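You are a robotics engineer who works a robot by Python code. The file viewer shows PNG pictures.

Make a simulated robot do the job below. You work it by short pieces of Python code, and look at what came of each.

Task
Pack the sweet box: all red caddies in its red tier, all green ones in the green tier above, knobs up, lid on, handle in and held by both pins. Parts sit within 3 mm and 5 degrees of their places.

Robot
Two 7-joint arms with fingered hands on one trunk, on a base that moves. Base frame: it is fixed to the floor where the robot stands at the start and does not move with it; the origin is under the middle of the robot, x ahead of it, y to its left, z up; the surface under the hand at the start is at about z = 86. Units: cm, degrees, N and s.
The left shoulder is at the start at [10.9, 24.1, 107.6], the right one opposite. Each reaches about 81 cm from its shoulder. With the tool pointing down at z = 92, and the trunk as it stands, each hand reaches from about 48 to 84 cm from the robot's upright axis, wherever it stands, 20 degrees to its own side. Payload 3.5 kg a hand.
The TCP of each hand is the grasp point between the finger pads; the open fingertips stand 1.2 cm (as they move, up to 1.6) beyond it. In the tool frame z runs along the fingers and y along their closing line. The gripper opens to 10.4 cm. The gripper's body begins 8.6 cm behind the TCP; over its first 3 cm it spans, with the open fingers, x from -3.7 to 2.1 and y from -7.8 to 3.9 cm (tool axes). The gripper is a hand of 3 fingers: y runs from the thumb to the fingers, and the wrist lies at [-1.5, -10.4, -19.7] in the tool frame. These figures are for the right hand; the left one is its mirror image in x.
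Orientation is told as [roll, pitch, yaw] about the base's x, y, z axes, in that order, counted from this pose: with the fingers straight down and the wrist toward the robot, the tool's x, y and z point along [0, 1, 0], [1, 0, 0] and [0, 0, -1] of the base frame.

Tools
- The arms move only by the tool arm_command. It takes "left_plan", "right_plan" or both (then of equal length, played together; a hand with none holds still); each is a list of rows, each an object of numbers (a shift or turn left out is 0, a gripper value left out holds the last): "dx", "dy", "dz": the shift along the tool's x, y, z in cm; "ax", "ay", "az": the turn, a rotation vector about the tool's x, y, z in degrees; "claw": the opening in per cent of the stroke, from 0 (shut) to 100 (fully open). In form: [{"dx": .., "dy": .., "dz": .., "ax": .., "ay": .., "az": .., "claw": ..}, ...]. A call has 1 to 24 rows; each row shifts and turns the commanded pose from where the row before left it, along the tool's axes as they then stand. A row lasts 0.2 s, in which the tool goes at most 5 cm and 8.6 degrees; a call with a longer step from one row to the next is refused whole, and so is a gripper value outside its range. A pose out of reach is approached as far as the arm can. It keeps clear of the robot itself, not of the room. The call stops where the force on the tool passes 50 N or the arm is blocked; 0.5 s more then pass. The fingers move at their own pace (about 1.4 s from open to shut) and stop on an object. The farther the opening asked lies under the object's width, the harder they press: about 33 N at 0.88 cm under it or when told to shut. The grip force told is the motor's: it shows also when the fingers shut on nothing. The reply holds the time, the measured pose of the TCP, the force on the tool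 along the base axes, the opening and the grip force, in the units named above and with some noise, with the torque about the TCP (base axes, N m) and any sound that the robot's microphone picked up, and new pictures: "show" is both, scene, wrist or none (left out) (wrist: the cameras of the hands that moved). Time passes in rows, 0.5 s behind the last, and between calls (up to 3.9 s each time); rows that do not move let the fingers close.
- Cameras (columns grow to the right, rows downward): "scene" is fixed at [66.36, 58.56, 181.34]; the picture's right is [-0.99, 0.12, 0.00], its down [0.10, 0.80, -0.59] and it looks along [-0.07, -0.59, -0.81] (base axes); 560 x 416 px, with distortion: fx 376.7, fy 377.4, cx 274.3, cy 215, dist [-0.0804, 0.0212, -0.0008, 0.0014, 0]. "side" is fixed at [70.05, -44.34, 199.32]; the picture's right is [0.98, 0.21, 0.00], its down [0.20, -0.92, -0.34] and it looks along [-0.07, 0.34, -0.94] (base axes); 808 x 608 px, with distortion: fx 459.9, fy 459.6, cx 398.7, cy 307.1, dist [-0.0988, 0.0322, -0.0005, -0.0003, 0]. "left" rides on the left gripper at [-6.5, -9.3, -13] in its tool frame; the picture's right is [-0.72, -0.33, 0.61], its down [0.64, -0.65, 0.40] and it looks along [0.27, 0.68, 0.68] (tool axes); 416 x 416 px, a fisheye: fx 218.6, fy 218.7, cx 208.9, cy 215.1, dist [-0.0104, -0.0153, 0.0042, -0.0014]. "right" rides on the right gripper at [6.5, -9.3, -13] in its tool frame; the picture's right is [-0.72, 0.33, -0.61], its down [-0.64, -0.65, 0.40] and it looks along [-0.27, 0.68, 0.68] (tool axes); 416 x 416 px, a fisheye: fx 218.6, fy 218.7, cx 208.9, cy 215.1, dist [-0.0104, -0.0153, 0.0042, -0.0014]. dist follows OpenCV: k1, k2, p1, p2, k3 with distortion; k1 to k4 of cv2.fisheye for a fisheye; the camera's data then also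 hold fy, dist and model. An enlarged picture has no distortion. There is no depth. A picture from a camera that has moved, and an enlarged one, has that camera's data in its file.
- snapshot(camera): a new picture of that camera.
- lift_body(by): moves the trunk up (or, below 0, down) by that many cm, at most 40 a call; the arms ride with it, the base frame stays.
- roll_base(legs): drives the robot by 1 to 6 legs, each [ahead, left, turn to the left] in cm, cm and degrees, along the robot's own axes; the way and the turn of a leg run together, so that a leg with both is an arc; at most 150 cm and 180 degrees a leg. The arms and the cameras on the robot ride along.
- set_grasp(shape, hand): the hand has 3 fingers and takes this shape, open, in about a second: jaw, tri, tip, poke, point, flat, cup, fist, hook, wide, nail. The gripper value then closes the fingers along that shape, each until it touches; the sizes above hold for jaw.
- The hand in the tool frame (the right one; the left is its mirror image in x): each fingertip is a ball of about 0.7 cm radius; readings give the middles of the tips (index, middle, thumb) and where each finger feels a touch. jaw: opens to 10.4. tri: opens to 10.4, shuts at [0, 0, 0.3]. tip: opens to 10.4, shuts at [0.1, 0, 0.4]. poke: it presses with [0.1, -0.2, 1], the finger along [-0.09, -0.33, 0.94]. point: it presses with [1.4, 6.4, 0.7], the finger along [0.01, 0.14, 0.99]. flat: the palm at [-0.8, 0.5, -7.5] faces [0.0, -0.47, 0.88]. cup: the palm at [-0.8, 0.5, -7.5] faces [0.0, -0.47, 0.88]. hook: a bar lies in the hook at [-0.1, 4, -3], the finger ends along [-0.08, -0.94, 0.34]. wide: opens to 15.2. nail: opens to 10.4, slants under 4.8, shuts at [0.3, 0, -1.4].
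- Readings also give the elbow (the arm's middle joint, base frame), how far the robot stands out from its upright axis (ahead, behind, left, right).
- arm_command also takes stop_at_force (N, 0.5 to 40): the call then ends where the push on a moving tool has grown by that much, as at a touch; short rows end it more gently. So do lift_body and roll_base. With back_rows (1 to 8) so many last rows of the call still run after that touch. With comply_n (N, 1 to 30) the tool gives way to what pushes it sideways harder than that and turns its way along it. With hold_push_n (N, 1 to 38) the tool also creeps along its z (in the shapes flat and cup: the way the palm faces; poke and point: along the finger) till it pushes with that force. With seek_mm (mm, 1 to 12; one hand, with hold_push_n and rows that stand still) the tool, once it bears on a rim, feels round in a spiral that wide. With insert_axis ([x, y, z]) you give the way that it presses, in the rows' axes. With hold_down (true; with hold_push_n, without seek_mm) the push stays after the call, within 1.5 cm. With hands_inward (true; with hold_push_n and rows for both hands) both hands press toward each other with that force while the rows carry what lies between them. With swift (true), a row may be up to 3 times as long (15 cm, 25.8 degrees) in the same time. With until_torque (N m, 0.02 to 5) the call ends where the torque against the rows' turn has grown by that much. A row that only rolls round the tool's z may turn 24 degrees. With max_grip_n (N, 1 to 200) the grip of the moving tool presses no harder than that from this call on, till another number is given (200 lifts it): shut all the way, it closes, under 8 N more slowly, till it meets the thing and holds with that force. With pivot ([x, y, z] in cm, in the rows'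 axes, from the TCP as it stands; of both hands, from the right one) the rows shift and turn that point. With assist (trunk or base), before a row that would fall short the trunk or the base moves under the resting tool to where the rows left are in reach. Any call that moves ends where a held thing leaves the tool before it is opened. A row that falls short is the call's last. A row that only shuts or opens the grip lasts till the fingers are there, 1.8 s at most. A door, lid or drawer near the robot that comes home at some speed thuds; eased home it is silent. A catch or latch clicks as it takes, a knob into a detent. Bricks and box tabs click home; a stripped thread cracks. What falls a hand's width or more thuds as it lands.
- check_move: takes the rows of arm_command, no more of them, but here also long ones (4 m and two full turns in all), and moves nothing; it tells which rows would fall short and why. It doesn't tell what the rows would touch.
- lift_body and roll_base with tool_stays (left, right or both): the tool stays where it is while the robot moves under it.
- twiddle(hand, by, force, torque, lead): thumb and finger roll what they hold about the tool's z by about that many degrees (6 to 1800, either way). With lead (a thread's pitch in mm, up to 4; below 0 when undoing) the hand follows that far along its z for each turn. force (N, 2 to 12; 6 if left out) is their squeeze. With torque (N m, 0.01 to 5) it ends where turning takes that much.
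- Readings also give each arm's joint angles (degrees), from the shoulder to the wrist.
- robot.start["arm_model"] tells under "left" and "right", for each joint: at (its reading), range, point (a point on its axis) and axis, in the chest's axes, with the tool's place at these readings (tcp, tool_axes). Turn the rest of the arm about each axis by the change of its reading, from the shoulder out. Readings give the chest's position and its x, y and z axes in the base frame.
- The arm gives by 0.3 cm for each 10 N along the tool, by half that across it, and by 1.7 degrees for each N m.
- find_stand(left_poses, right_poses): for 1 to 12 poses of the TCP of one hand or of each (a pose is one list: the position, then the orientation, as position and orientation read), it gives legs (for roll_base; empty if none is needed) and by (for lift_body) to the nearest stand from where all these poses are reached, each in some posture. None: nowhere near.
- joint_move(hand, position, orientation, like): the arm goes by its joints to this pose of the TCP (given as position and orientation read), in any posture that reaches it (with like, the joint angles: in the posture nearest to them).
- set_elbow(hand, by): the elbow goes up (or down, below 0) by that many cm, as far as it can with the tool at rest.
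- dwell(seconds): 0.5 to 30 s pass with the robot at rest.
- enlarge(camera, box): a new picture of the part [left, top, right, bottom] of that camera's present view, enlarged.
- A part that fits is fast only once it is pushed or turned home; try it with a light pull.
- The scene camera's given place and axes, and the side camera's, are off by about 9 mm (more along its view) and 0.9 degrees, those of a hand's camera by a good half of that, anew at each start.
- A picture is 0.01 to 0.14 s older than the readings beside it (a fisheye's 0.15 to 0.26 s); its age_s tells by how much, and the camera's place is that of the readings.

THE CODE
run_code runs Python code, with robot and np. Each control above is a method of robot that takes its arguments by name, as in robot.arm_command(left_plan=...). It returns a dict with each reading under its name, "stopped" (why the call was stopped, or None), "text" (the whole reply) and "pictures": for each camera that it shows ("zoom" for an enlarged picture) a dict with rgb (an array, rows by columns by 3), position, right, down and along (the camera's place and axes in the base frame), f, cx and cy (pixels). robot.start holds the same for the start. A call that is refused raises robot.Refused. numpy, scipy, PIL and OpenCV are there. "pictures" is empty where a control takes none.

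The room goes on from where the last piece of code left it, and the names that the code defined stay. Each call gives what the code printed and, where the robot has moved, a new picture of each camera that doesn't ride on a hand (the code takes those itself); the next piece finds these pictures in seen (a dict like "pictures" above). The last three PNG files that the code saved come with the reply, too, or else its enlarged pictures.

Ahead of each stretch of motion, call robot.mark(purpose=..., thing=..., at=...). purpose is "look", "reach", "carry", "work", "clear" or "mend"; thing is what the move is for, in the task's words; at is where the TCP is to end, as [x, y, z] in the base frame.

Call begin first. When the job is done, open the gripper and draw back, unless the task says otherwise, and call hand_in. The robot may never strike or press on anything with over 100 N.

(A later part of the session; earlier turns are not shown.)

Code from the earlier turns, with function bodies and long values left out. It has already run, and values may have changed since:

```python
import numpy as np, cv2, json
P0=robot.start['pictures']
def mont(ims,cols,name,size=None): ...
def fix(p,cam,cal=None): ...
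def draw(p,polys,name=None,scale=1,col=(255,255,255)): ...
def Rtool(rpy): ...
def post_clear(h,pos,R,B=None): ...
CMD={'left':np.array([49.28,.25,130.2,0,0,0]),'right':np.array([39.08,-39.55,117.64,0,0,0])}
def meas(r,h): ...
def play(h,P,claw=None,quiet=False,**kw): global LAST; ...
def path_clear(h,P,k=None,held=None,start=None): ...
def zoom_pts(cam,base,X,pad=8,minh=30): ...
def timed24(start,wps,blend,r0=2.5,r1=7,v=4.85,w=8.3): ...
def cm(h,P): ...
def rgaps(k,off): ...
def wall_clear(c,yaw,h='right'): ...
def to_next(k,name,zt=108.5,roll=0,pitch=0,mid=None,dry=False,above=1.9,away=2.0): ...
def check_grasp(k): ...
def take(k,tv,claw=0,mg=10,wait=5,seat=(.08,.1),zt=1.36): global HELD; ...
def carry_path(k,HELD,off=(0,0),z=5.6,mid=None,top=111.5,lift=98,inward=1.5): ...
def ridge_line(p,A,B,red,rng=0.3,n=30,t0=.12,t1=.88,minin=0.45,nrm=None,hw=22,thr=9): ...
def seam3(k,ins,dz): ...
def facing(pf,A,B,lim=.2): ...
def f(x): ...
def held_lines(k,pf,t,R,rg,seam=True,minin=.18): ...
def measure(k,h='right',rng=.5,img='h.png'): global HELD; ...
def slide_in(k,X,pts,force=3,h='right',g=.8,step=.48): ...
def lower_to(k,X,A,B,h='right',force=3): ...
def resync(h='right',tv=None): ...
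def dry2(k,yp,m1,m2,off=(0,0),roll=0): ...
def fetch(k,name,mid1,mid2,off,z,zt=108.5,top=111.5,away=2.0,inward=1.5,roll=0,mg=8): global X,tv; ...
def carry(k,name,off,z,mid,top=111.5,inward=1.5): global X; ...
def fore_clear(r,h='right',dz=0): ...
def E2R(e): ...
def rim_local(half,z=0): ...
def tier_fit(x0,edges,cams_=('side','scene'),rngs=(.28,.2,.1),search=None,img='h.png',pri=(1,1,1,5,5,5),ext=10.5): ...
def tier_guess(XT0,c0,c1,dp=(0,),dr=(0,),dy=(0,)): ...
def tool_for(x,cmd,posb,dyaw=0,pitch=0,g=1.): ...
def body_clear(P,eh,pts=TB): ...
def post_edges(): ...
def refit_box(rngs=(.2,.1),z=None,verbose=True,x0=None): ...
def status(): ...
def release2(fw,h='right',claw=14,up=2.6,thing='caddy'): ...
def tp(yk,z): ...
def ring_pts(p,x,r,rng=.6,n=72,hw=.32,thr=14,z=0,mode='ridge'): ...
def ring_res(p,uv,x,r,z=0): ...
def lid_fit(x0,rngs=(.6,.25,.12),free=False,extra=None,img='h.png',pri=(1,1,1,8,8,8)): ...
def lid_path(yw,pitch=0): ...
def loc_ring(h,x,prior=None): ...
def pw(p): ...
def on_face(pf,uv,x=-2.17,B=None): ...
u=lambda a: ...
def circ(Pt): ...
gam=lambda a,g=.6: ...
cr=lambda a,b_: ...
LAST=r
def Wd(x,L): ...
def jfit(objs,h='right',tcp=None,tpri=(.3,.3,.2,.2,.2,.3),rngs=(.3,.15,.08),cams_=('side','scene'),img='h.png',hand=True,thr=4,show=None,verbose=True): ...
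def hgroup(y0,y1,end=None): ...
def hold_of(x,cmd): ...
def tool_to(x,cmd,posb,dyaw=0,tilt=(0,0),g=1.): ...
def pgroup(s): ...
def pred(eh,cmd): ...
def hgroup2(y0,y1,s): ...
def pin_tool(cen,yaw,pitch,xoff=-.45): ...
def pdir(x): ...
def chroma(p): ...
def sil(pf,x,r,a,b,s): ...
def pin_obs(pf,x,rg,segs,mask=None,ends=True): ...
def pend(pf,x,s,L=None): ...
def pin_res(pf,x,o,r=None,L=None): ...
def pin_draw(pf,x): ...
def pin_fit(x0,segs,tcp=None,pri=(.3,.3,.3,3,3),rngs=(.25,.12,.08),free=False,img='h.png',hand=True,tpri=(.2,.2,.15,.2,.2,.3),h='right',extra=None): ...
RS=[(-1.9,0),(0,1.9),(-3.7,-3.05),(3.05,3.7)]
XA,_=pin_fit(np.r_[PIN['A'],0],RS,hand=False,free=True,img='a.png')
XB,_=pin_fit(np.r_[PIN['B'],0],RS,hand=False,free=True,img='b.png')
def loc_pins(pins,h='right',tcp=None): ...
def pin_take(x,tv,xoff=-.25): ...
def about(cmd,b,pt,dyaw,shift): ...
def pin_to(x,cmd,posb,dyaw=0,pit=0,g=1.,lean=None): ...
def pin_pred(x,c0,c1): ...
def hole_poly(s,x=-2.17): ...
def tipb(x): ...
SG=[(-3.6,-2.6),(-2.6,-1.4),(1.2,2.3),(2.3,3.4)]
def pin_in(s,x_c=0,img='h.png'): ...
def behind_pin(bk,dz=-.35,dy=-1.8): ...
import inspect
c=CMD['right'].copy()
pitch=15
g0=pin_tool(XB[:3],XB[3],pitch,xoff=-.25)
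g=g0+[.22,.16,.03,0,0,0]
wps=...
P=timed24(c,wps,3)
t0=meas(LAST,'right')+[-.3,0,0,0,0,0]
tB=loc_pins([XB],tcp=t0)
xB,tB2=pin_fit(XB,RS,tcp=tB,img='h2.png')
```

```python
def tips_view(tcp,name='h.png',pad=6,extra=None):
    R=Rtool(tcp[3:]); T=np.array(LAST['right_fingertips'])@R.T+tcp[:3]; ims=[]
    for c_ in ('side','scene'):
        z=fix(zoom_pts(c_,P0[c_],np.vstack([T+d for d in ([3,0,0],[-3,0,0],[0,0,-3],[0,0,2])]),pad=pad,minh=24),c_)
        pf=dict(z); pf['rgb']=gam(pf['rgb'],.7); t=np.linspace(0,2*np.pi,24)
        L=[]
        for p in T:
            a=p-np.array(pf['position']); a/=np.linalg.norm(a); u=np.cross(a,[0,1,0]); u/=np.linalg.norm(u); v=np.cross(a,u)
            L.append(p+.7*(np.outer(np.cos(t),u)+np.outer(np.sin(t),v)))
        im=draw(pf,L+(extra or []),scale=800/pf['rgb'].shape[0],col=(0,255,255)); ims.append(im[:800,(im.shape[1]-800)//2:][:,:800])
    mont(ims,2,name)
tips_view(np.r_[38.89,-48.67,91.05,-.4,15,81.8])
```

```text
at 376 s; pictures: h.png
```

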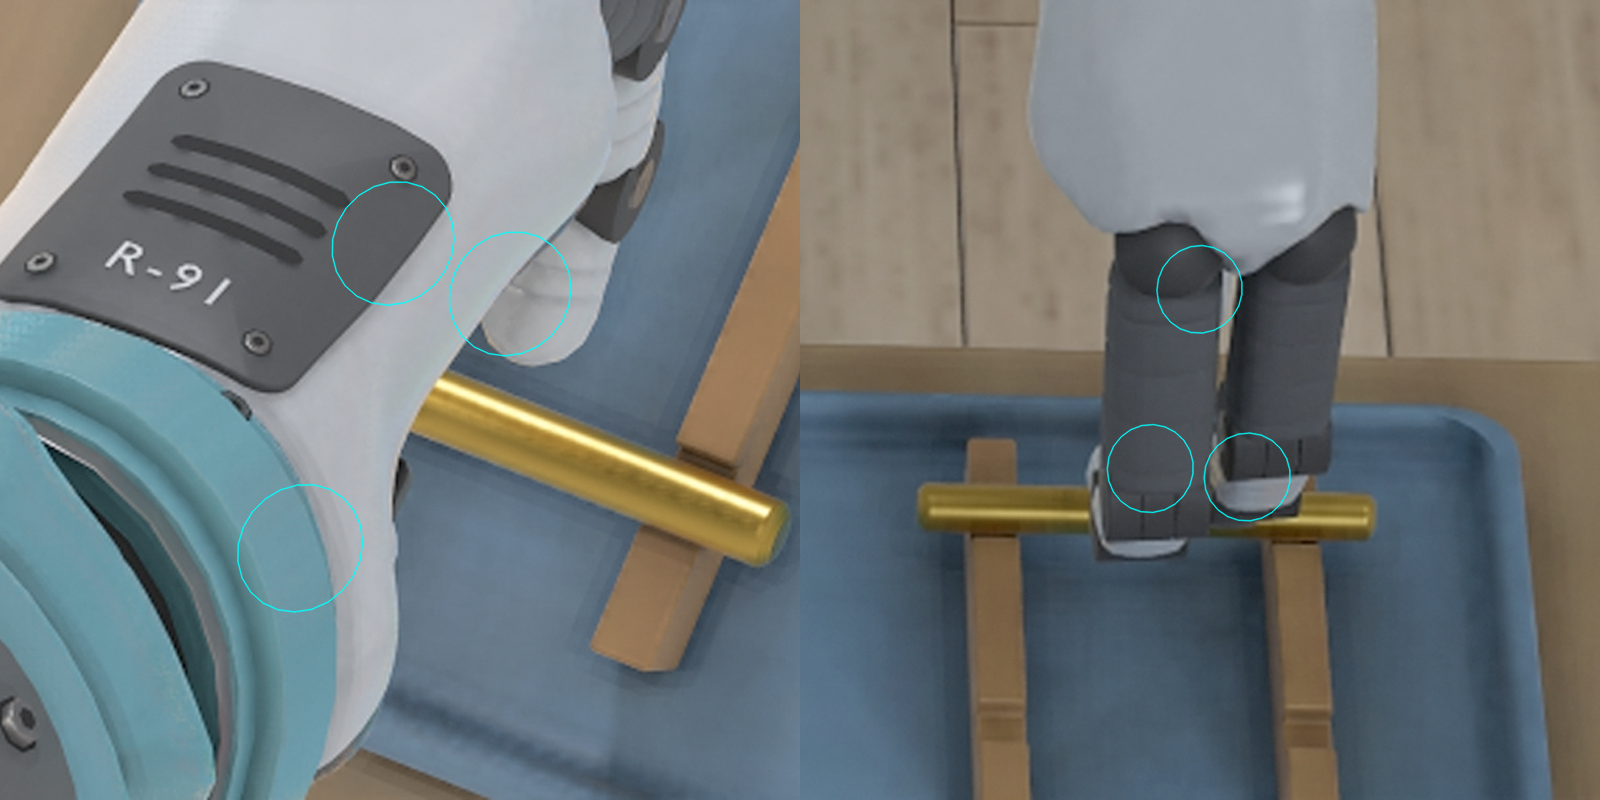

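```python
c=CMD['right'].copy(); e=np.r_[c[0]+.42,c[1]-.08,88.34,.35,15,82.1]
P=np.array([c]+[np.r_[c[:2]+(e-c)[:2]*min(1,s*2.5),c[2]+(e[2]-c[2])*s,c[3:]+(e-c)[3:]*min(1,s*2.5)] for s in (.2,.4,.6,.78,.92,1)])
robot.mark(purpose='reach',thing='second pin',at=e[:3].tolist())
r=play('right',P,claw=18,stop_at_force=3)
print(r.get('right_touch'))
xB,tB=pin_fit(XB,RS,tcp=meas(LAST,'right')+[-.3,0,0,0,0,0],img='h.png')
print('pin in tool', Rtool(tB[3:]).T@(xB[:3]-tB[:3]))
```

```text
right t 378.1 stop None | pos [39.71, -48.69, 88.49] [0.3, 15.1, 81.9] err [-0.18 -0.1   0.15 -0.05  0.1  -0.2 ] 
   F [0.1, 0.9, 0.4] T [0.02, 0.0, 0.01] open 1.98 grip 0.0 elbow [24.79, -33.51, 121.43] q [60.2, 74.7, -97.8, 30.6, 140.1, -77.6, -134.3]
    {"right joints allow a turn about the tool's z of": [90.0, -10.0]}
None
  pin [ 39.45 -48.78  87.93  -8.28   0.15] sd [0.04 0.02 0.02 0.33 0.35] r,L [0.38 3.78] | tcp-cmd [-0.49 -0.1   0.25 -0.05  0.1  -0.17]
    side s0-1:-0.01 s0+1:0.05 s3-1:-0.01 s3+1:0.02 e0+1:-0.04
    scene s-4-1:-0.01 s-4+1:0.08 s3-1:-0.01 s3+1:0.08 e0-1:-0.07 e0+1:0.00
    right s-2-1:-0.04 s-2+1:0.02 s0+1:0.00 s-4-1:-0.02 s-4+1:0.01 e0-1:-0.00
pin in tool [-0.07  0.1   0.66]
at 378 s; pictures: scene, side, h.png
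```

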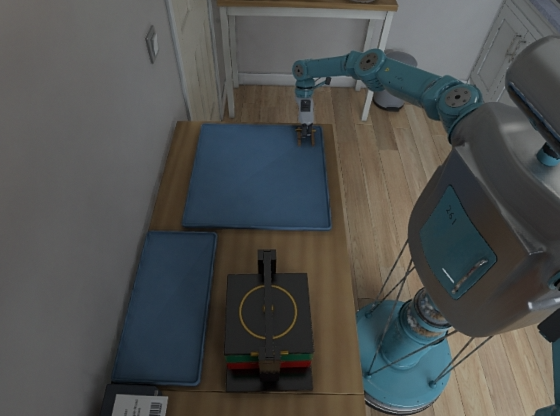

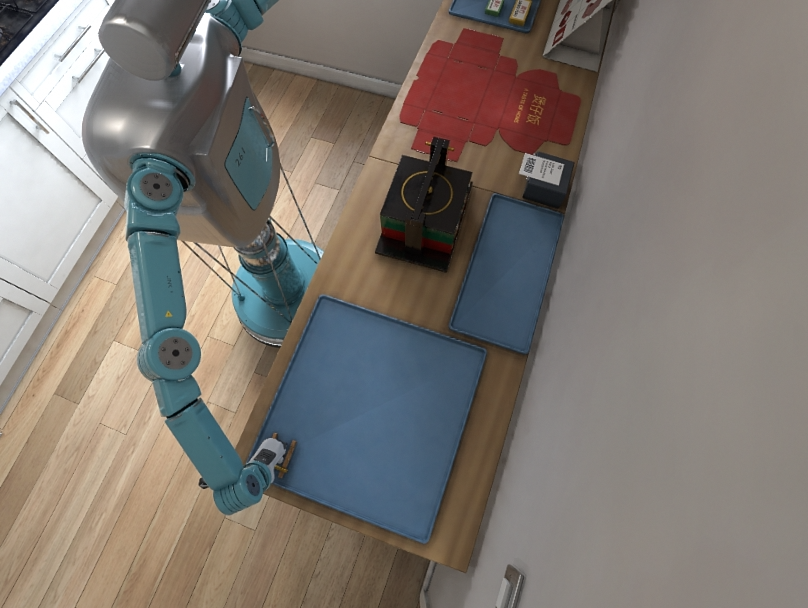

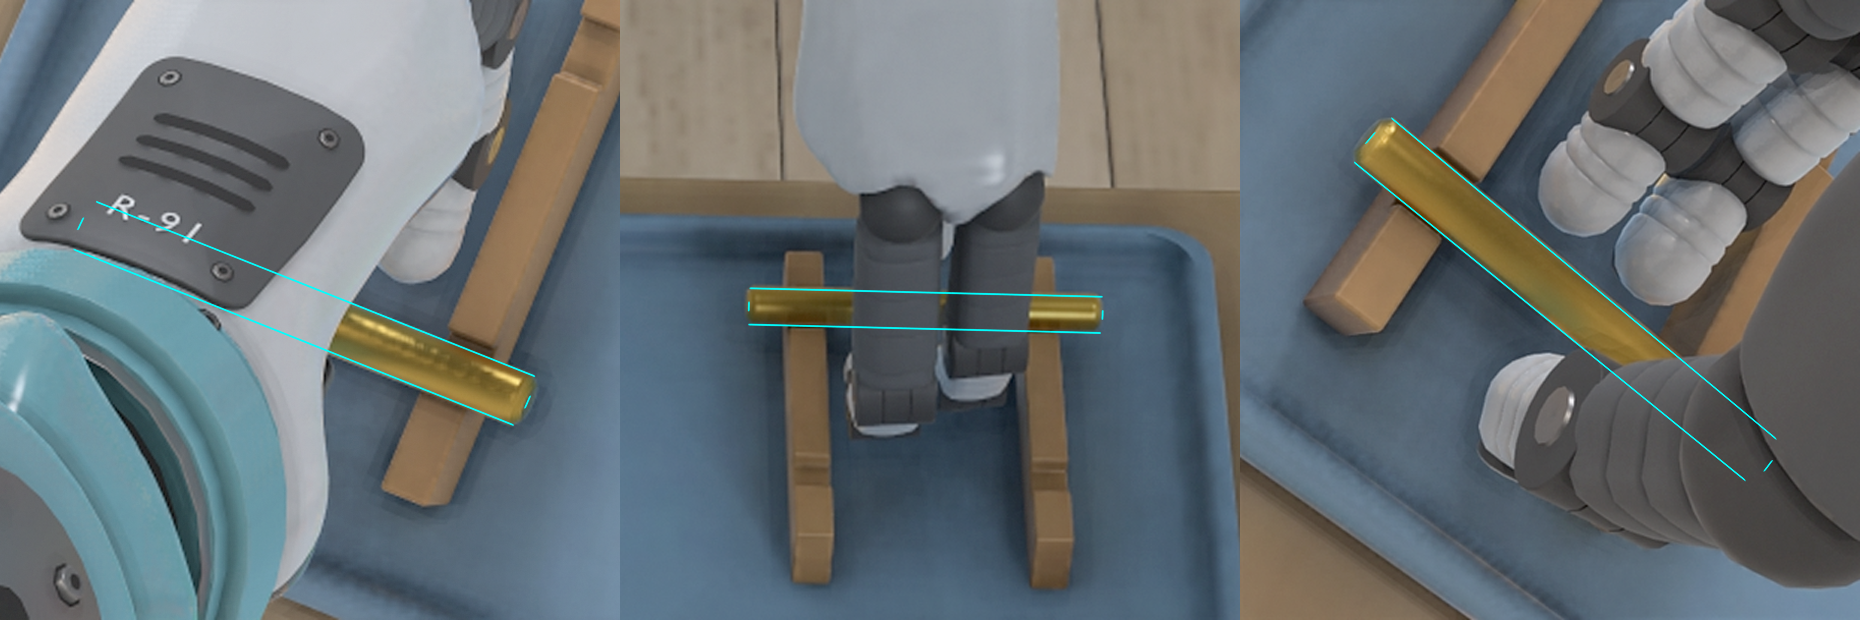

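```python
c=CMD['right'].copy(); e=c+[-.04,-.03,-.17,0,0,0]
r=play('right',np.array([e]),claw=18)
z=r['right_position'][2]; print('z',z)
if 88.22<=z<=88.44:
    r=play('right',np.array([e]*5),claw=0,max_grip_n=5)
    print(r.get('right_touch'),r['right_fingertips'])
    xB,tB=pin_fit(XB,RS,tcp=meas(LAST,'right')+[-.3,0,0,0,0,0],img='h.png')
    print('pin in tool', Rtool(tB[3:]).T@(xB[:3]-tB[:3]))
```

```text
right t 378.6 stop None | pos [39.61, -48.9, 88.29] [0.2, 15.1, 81.9] err [-0.24 -0.28  0.12 -0.15  0.1  -0.2 ] 
   F [-1.2, -0.1, 0.0] T [0.0, -0.01, -0.02] open 1.98 grip 0.1 elbow [25.0, -33.26, 121.46] q [59.5, 73.9, -97.6, 29.0, 140.6, -78.0, -135.1]
    {"right joints allow a turn about the tool's z of": [90.0, -10.0]}
z 88.29
right t 380.6 stop None | pos [39.61, -48.88, 88.27] [0.3, 15.1, 81.9] err [-0.24 -0.26  0.1  -0.05  0.1  -0.2 ] 
   F [0.0, 0.3, -1.4] T [0.04, 0.0, -0.01] open 0.12 grip 3.0 elbow [25.0, -33.26, 121.46] q [59.5, 73.9, -97.6, 29.0, 140.6, -77.9, -135.1]
    {'left_mean force': [-0.08, 0.08, 0.03], 'right_mean force': [-0.19, 0.38, -0.03], 'right_touch': [[0.8, 0.22, -0.41], None, None], "right joints allow a turn about the tool's z of": [90.0, -10.0]}
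[[0.8, 0.22, -0.41], None, None] [[0.92, 0.49, 0.36], [-0.94, 0.41, 0.24], [0.01, -0.62, 0.26]]
  pin [ 39.48 -48.8   87.97  -8.01   0.  ] sd [0.3 0.3 0.3 3.  3. ] r,L [0.38 3.78] | tcp-cmd [-0.54 -0.26  0.1  -0.05  0.1  -0.2 ]
    side 
    scene 
    right 
pin in tool [-0.16  0.18  0.26]
at 381 s; pictures: scene, side, h.png
```

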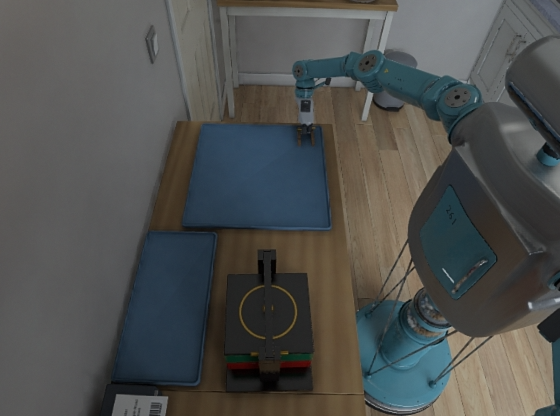

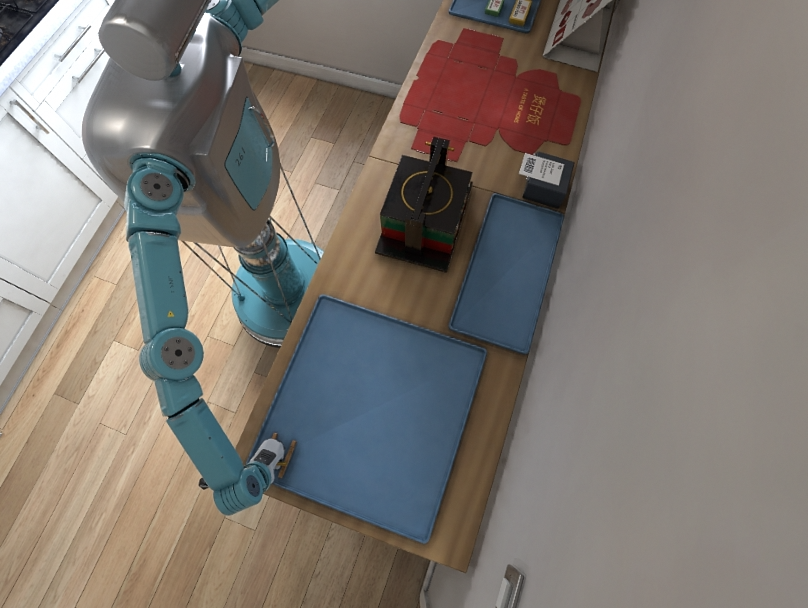

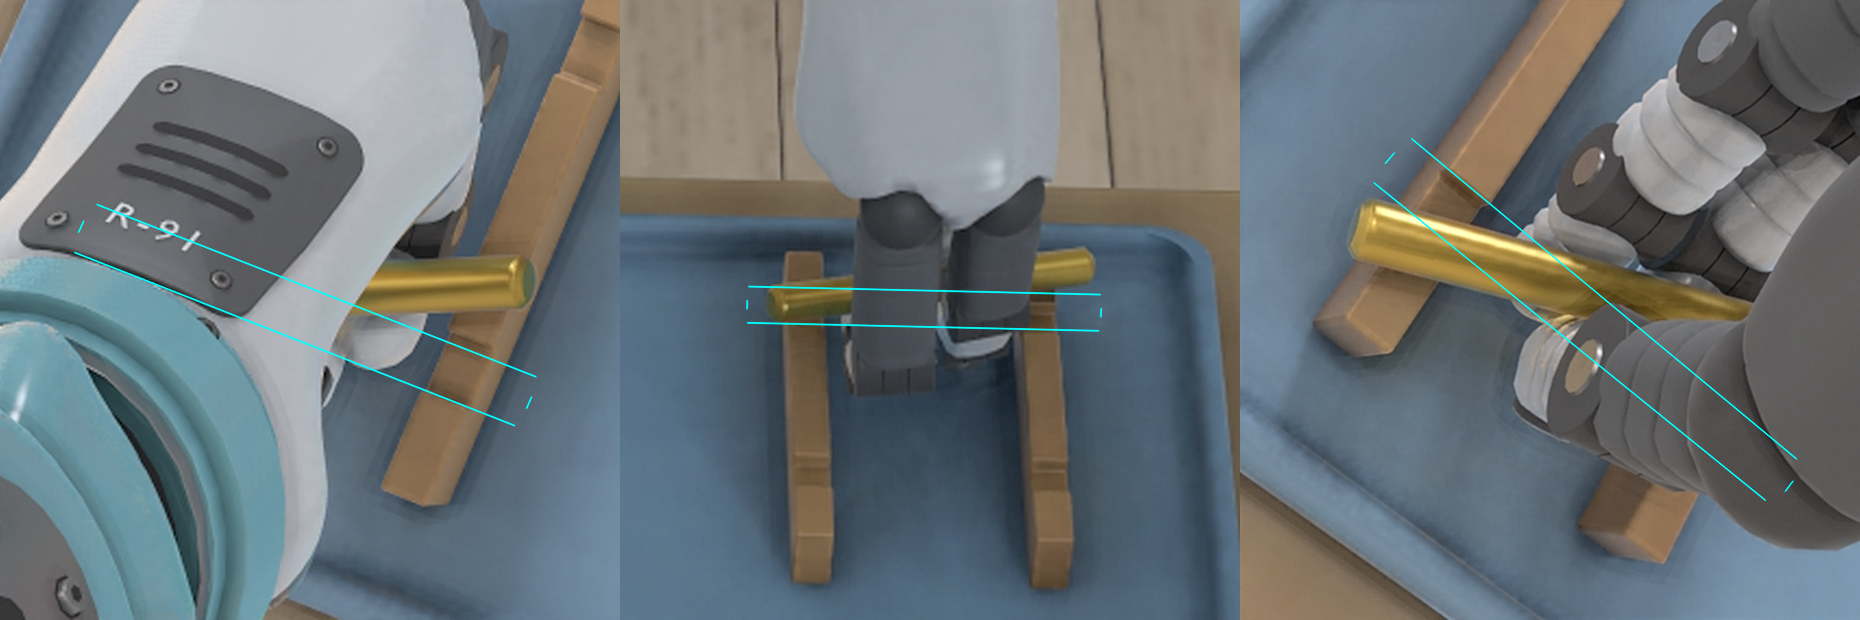

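```python
tq=meas(LAST,'right')+[-.3,0,0,0,0,0]
best=None
x0=np.r_[39.4,-48.5,89.0,14,0]
xs,ts=pin_fit(x0,[(-3.6,-2.2),(2.0,3.6)],tcp=tq,pri=(.5,.5,.5,10,10),rngs=(.8,.4,.2,.1),img='h.png')
print('pin in tool', Rtool(ts[3:]).T@(xs[:3]-ts[:3]),Rtool(ts[3:]).T@pdir(xs))
print(RS,SG)
```

```text
pin [ 39.36 -48.57  88.72  14.74  -9.1 ] sd [0.05 0.04 0.04 0.99 0.87] r,L [0.38 3.78] | tcp-cmd [-0.53 -0.46  0.11 -0.06  0.1  -0.15]
    side s2-1:-0.05 s2+1:0.01 e0+1:-0.04
    scene s-4-1:-0.00 s-4+1:0.09 s2-1:-0.01 s2+1:0.09 e0-1:-0.05 e0+1:-0.00
    right s-4-1:-0.01 s-4+1:0.00 e0-1:-0.00
pin in tool [ 0.03  0.37 -0.56] [-0.91  0.33 -0.26]
[(-1.9, 0), (0, 1.9), (-3.7, -3.05), (3.05, 3.7)] [(-3.6, -2.6), (-2.6, -1.4), (1.2, 2.3), (2.3, 3.4)]
at 381 s; pictures: h.png
```

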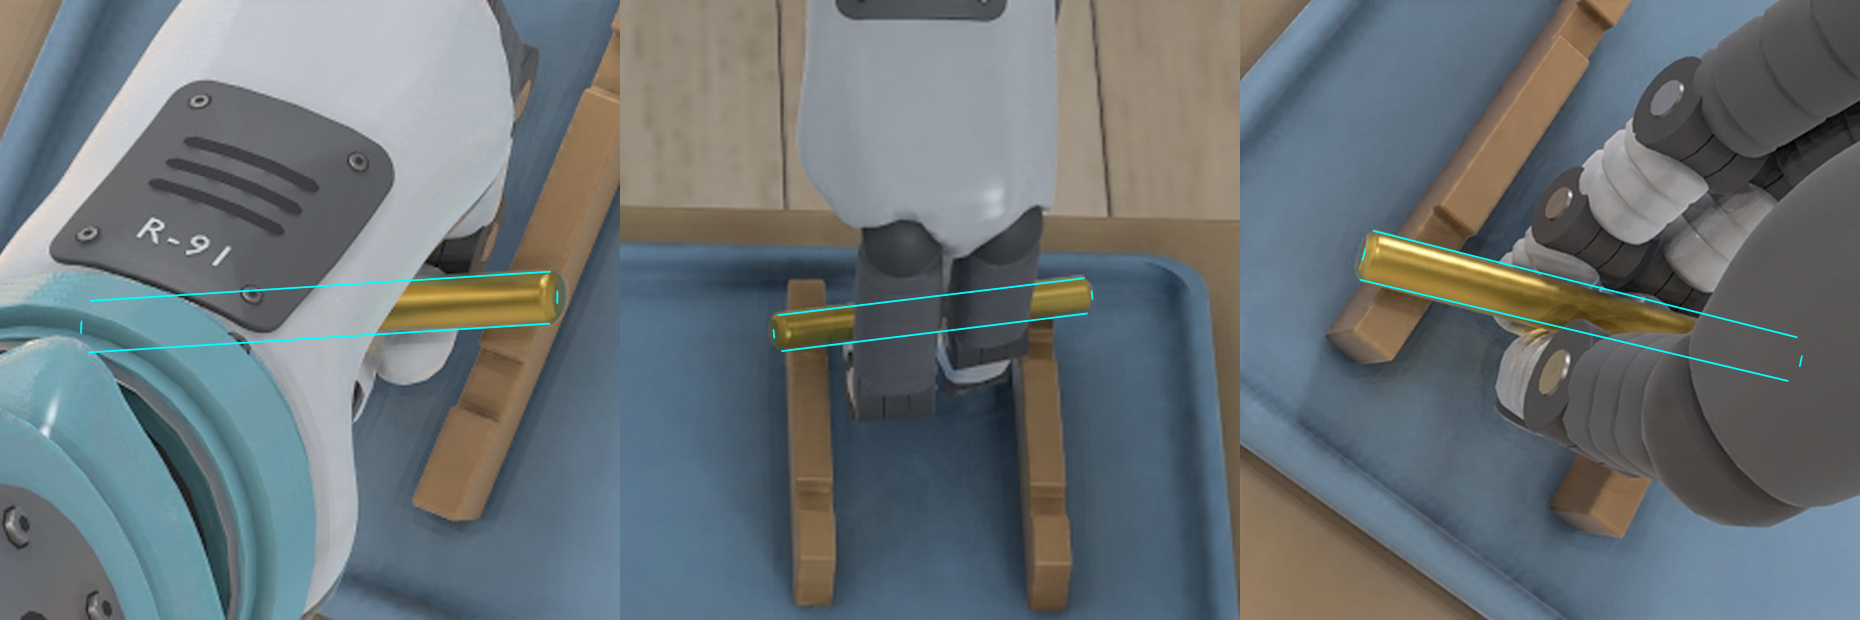

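```python
c=CMD['right'].copy(); e=c+[0,.1,.75,0,0,0]
robot.mark(purpose='mend',thing='second pin',at=e[:3].tolist())
r=play('right',np.array([c+(e-c)*.4,c+(e-c)*.8,e,e]),claw=[1,3,5,5])
print(r.get('right_touch'),r['right_fingertips'])
tq=meas(LAST,'right')+[-.3,0,0,0,0,0]
xs,ts=pin_fit(np.r_[39.4,-48.7,89.1,3,-3],[(-3.6,-2.2),(2.0,3.6)],tcp=tq,pri=(.5,.5,.5,10,10),rngs=(.9,.4,.2,.1),img='h.png')
print('pin in tool', Rtool(ts[3:]).T@(xs[:3]-ts[:3]),Rtool(ts[3:]).T@pdir(xs))
```

```text
right t 381.7 stop None | pos [39.62, -48.63, 89.05] [0.2, 15.2, 81.9] err [-0.23 -0.11  0.13 -0.15  0.2  -0.2 ] 
   F [-0.7, 1.3, 0.5] T [-0.05, 0.02, 0.0] open 0.49 grip 0.1 elbow [24.59, -34.01, 122.1] q [61.2, 76.3, -97.5, 33.5, 138.8, -77.0, -133.0]
    {"right joints allow a turn about the tool's z of": [100.0, -10.0]}
None [[0.87, 1.03, 0.4], [-0.83, 0.93, 0.44], [-0.05, -1.07, 0.33]]
  pin [ 39.5  -48.57  88.93  13.67 -13.32] sd [0.04 0.05 0.05 0.83 0.68] r,L [0.38 3.78] | tcp-cmd [-0.44 -0.29  0.14 -0.16  0.2  -0.15]
    side s2-1:-0.02 s2+1:0.05 e0+1:-0.14
    scene s-4-1:-0.09 s-4+1:0.01 s2-1:-0.01 s2+1:0.09 e0-1:-0.03 e0+1:-0.00
    right s-4-1:-0.02 s-4+1:0.00 e0-1:0.00
pin in tool [-0.05  0.28  0.06] [-0.9   0.29 -0.32]
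at 382 s; pictures: scene, side, h.png
```

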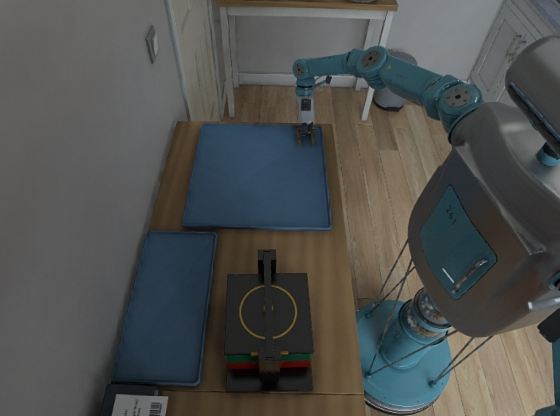

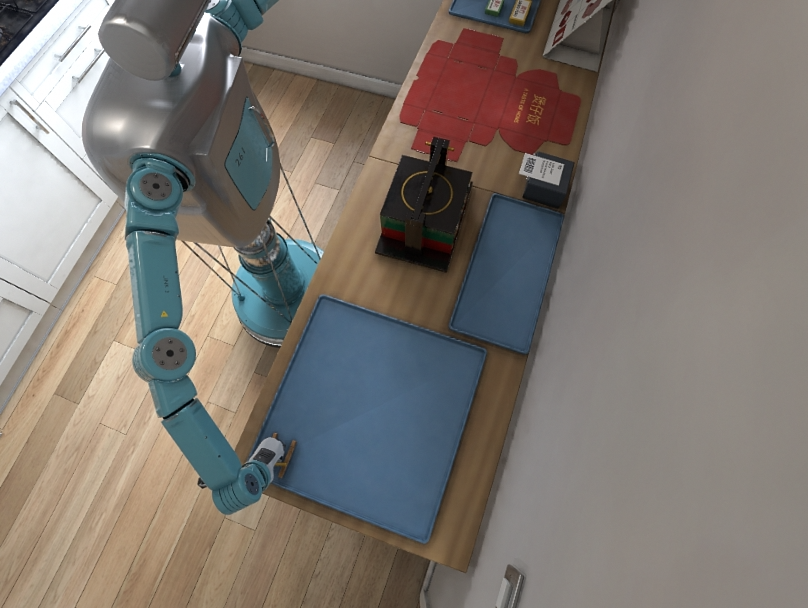

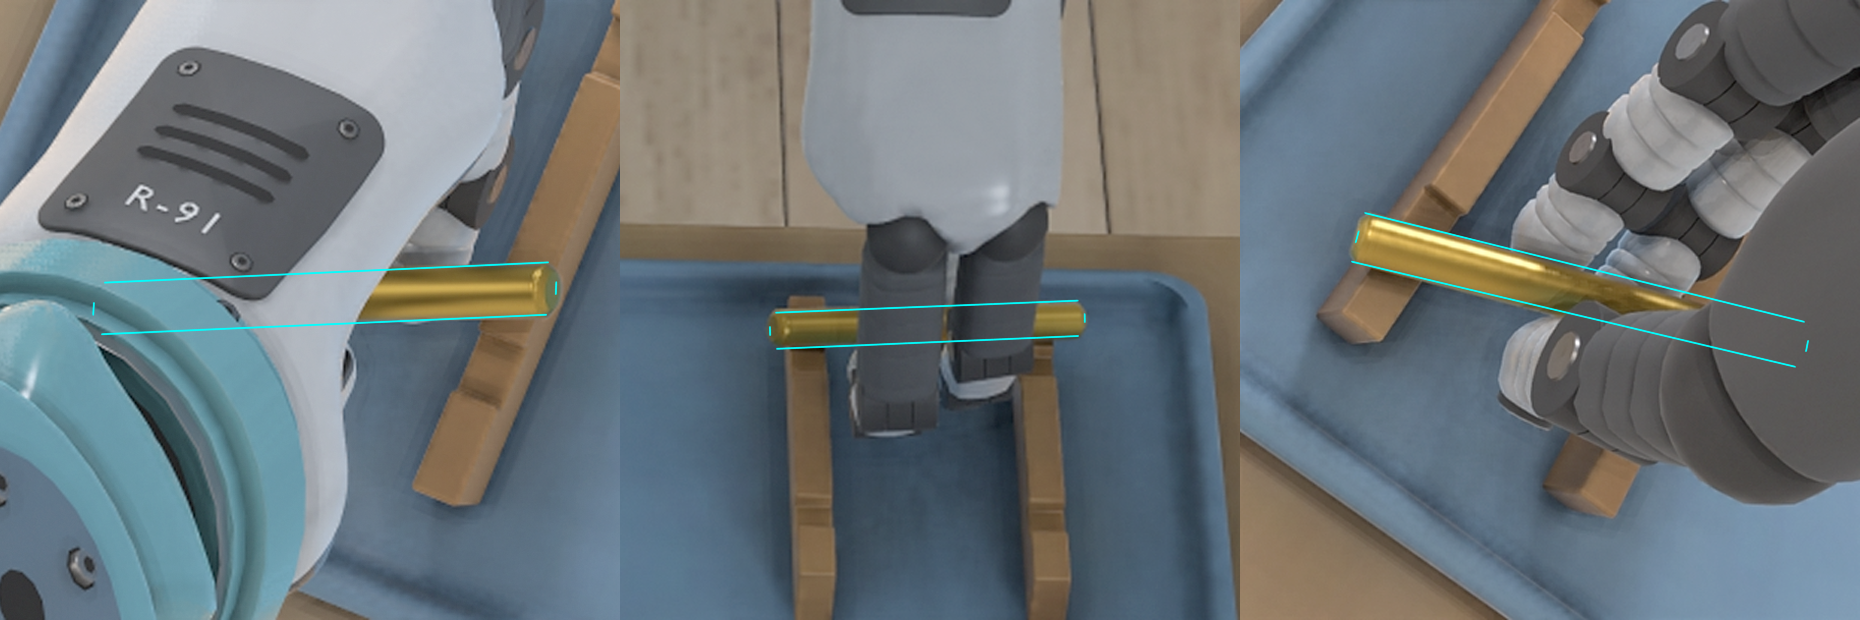

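```python
c=CMD['right'].copy(); e=c+[0,0,-.3,0,0,0]
robot.mark(purpose='mend',thing='second pin',at=e[:3].tolist())
r=play('right',np.array([c+(e-c)*s for s in (.3,.6,.85,1,1,1)]),claw=[6.5,8,9.5,11,12.5,14])
print(r.get('right_touch'),r['right_fingertips'])
tq=meas(LAST,'right')+[-.3,0,0,0,0,0]
xs,ts=pin_fit(np.r_[39.45,-48.7,88.3,6,0],[(-3.6,-2.2),(2.0,3.6)],tcp=tq,pri=(.5,.5,.5,10,10),rngs=(.9,.4,.2,.1),img='h.png')
print('pin in tool', Rtool(ts[3:]).T@(xs[:3]-ts[:3]),Rtool(ts[3:]).T@pdir(xs))
```

```text
right t 383.2 stop None | pos [39.55, -48.7, 88.75] [0.3, 15.1, 81.9] err [-0.3  -0.18  0.13 -0.05  0.1  -0.2 ] 
   F [1.5, 0.5, -0.3] T [0.01, 0.04, 0.02] open 1.34 grip 0.0 elbow [24.41, -33.72, 121.79] q [60.7, 75.9, -97.4, 32.7, 139.2, -77.1, -133.4]
    {'left_mean force': [-0.3, 0.09, 0.31], 'right_mean force': [0.15, 0.25, 0.19], "right joints allow a turn about the tool's z of": [100.0, -10.0]}
None [[0.9, 1.37, 0.43], [-0.95, 1.36, 0.36], [0.01, -1.42, 0.32]]
  pin [ 39.4  -48.76  87.93  -8.28   0.28] sd [0.04 0.04 0.04 0.83 0.74] r,L [0.38 3.78] | tcp-cmd [-0.52 -0.06  0.17 -0.06  0.1  -0.17]
    side s2-1:-0.00 s2+1:0.00 e0+1:-0.03
    scene s-4-1:-0.01 s-4+1:0.08 s2-1:-0.00 s2+1:0.04 e0-1:-0.07 e0+1:0.00
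    right s-4-1:-0.02 s-4+1:0.01 e0-1:0.00
pin in tool [-0.1   0.07  0.88] [-1. -0.  0.]
at 383 s; pictures: scene, side, h.png
```

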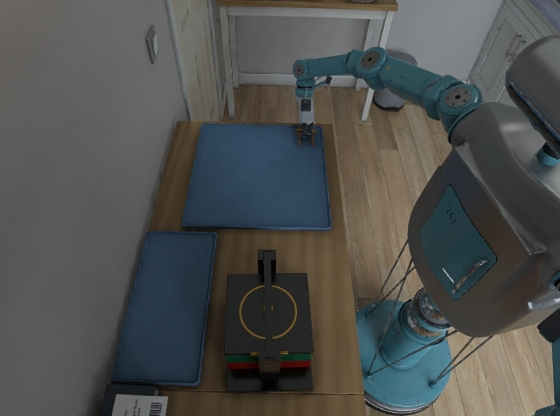

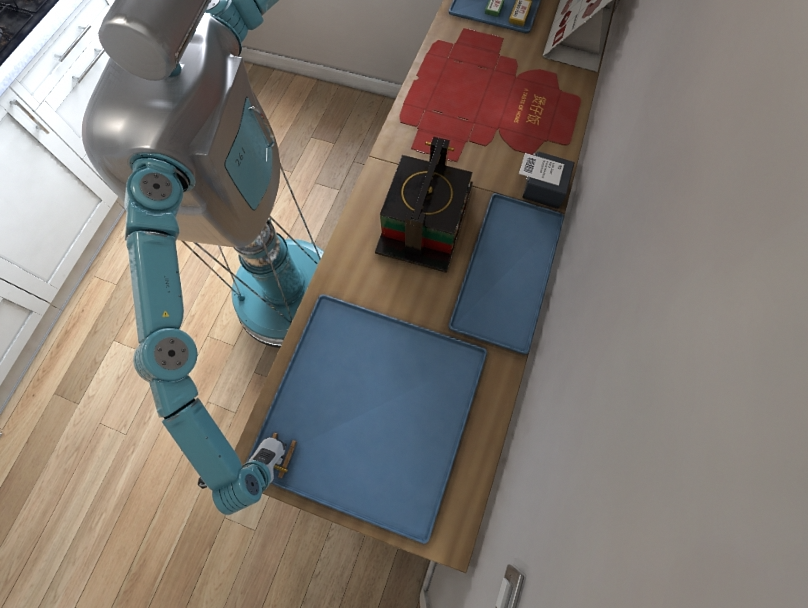

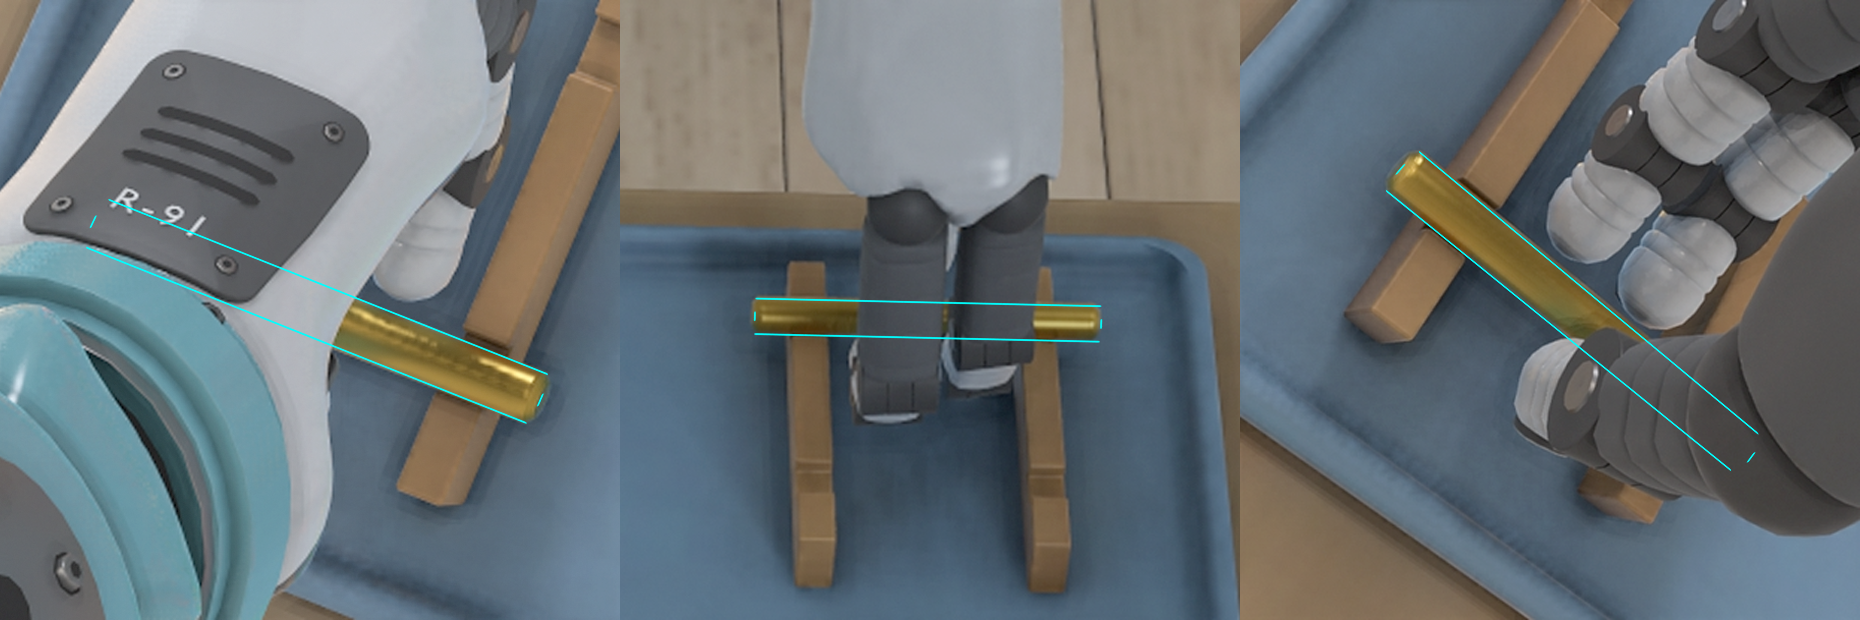

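```python
c=CMD['right'].copy(); e=c+[0,.14,-.31,0,0,0]
robot.mark(purpose='reach',thing='second pin',at=e[:3].tolist())
r=play('right',np.array([c+(e-c)*s for s in (.6,1)]),claw=14)
print(r.get('right_touch'),r['right_fingertips'])
def rel(xp):
    m=meas(LAST,'right'); return Rtool(m[3:]).T@(xp[:3]-m[:3]+[.3,0,0])
tq=meas(LAST,'right')+[-.3,0,0,0,0,0]
xs,ts=pin_fit(np.r_[39.42,-48.78,87.95,-8.2,0],RS,tcp=tq,pri=(.1,.05,.05,1,1),img='h.png')
print('pin in tool (fit)', Rtool(ts[3:]).T@(xs[:3]-ts[:3]),'by reading',rel(np.r_[39.42,-48.79,87.96]))
```

```text
right t 383.7 stop None | pos [39.53, -48.5, 88.33] [0.2, 15.1, 81.9] err [-0.32 -0.12  0.02 -0.15  0.1  -0.2 ] 
   F [-0.5, 0.7, -0.1] T [0.0, -0.01, 0.04] open 1.37 grip 0.0 elbow [24.65, -33.86, 121.5] q [60.0, 75.4, -97.3, 32.3, 139.7, -76.8, -133.7]
    {"right joints allow a turn about the tool's z of": [90.0, -10.0]}
None [[0.9, 1.37, 0.43], [-0.95, 1.36, 0.36], [0.01, -1.6, 0.26]]
  pin [ 39.41 -48.76  87.93  -8.15   0.16] sd [0.04 0.02 0.02 0.29 0.32] r,L [0.38 3.78] | tcp-cmd [-0.67 -0.38  1.03 -0.15  0.1  -0.2 ]
    side s0-1:-0.01 s0+1:0.05 s3-1:-0.01 s3+1:0.01 e0+1:-0.03
    scene s-4-1:-0.01 s-4+1:0.08 s3-1:-0.01 s3+1:0.07 e0-1:-0.07 e0+1:-0.00
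    right s-2-1:-0.02 s-2+1:0.01 s0+1:0.00 s-4-1:0.00 s-4+1:0.00 e0-1:-0.00
pin in tool (fit) [-0.23  0.4   1.34] by reading [-0.23 -0.15  0.42]
at 384 s; pictures: scene, side, h.png
```

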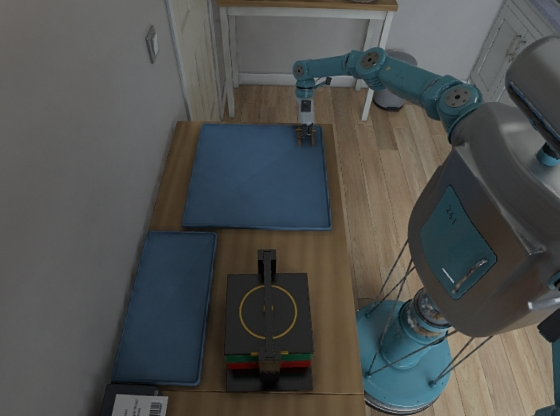

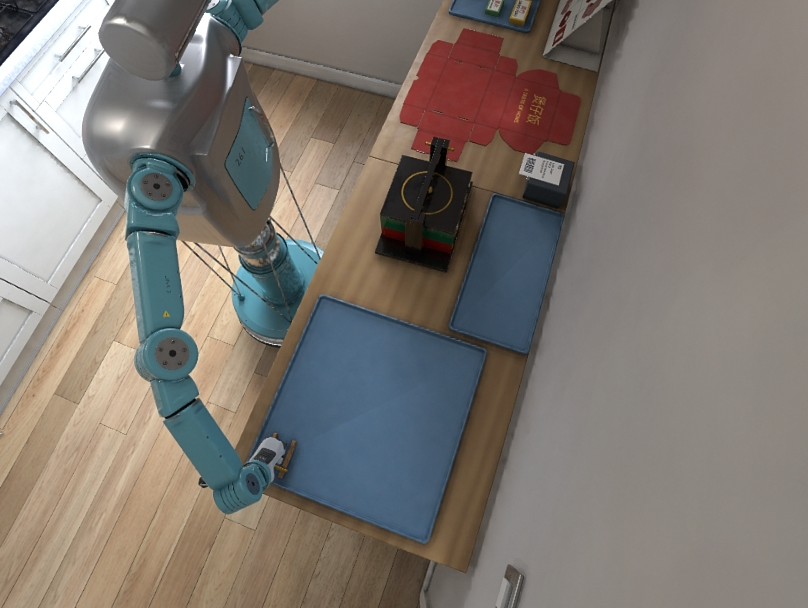

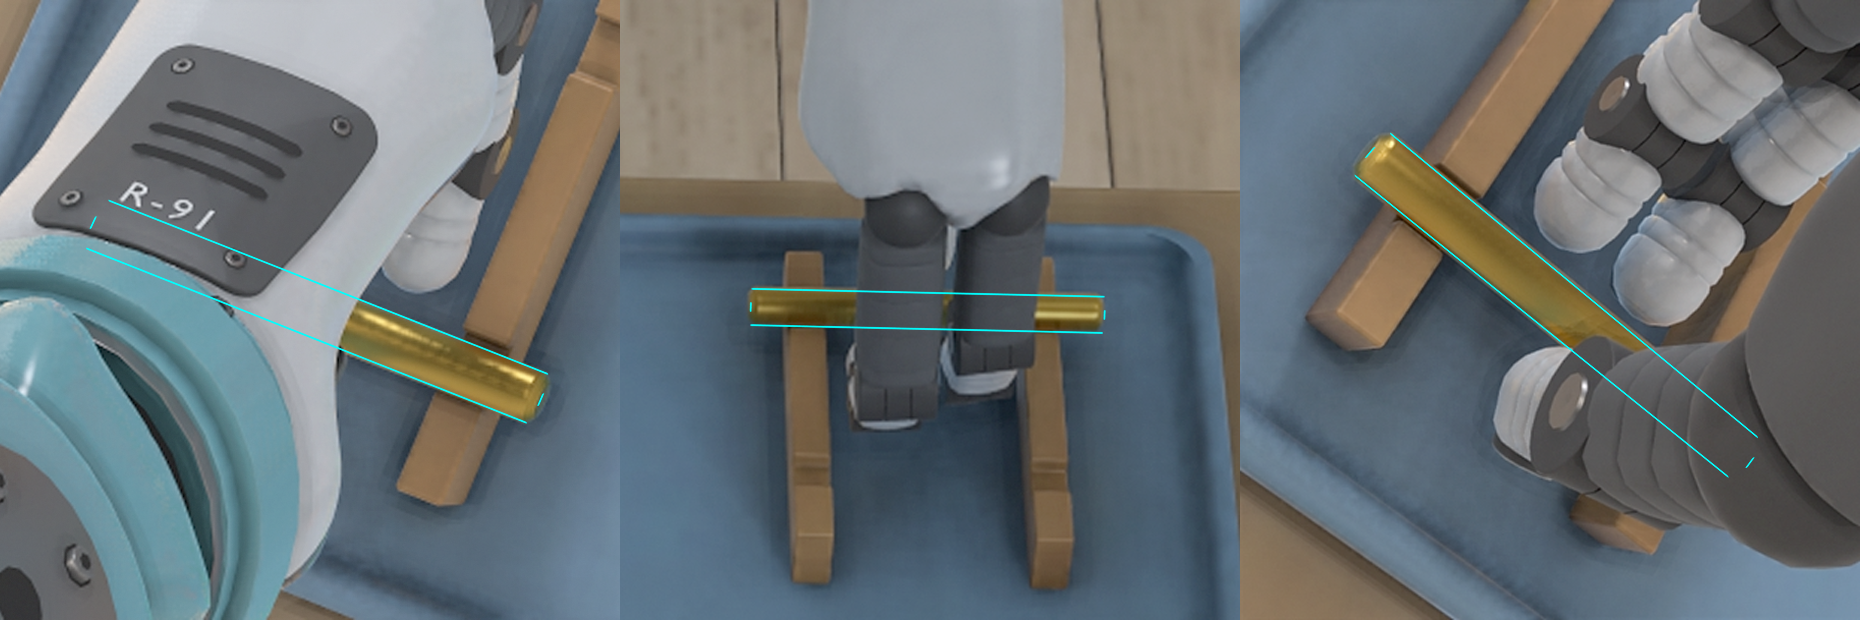

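```python
ss=[robot.snapshot(camera='right') for _ in range(6)]
print([k for k in ss[0] if k!='pictures'][:12])
cp=np.array([s['pictures']['right']['position'] for s in ss]); print(cp.round(2))
if 'right_position' in ss[0]: print(np.array([s['right_position'] for s in ss]))
for zz in (88.33,88.45):
    tq=np.r_[39.23,-48.5,zz,.25,15.1,81.9]
    xs,ts=pin_fit(np.r_[39.42,-48.78,87.95,-8.2,0],RS,tcp=tq,pri=(.1,.05,.05,1,1),tpri=(.2,.2,.005,.1,.1,.2),img='h.png')
    print('pin in tool (fit)', Rtool(ts[3:]).T@(xs[:3]-ts[:3]))
```

```text
['stopped', 'text', 'taken']
[[ 32.47 -53.2  103.54]
 [ 32.47 -53.2  103.54]
 [ 32.47 -53.2  103.54]
 [ 32.47 -53.2  103.54]
 [ 32.47 -53.2  103.54]
 [ 32.47 -53.2  103.54]]
  pin [ 39.4  -48.76  87.94  -8.28   0.23] sd [0.03 0.02 0.02 0.29 0.32] r,L [0.38 3.78] | tcp-cmd [-0.43 -0.02  0.02 -0.1   0.1  -0.17]
    side s0-1:-0.01 s0+1:0.05 s3-1:-0.01 s3+1:0.01 e0+1:-0.03
    scene s-4-1:-0.01 s-4+1:0.08 s3-1:-0.01 s3+1:0.07 e0-1:-0.07 e0+1:0.00
    right s-2-1:-0.06 s-2+1:0.01 s0+1:0.00 s-4-1:-0.04 s-4+1:0.01 e0-1:0.00
pin in tool (fit) [-0.04 -0.24  0.47]
  pin [ 39.41 -48.76  87.94  -8.25   0.23] sd [0.04 0.02 0.02 0.28 0.3 ] r,L [0.38 3.78] | tcp-cmd [-0.45 -0.06  0.14 -0.1   0.1  -0.17]
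    side s0-1:-0.01 s0+1:0.05 s3-1:-0.01 s3+1:0.01 e0+1:-0.03
    scene s-4-1:-0.00 s-4+1:0.08 s3-1:-0.01 s3+1:0.07 e0-1:-0.07 e0+1:0.00
    right s-2-1:-0.05 s-2+1:0.01 s0+1:0.00 s-4-1:-0.03 s-4+1:0.01 e0-1:0.00
pin in tool (fit) [-0.06 -0.16  0.58]
at 384 s; pictures: h.png
```

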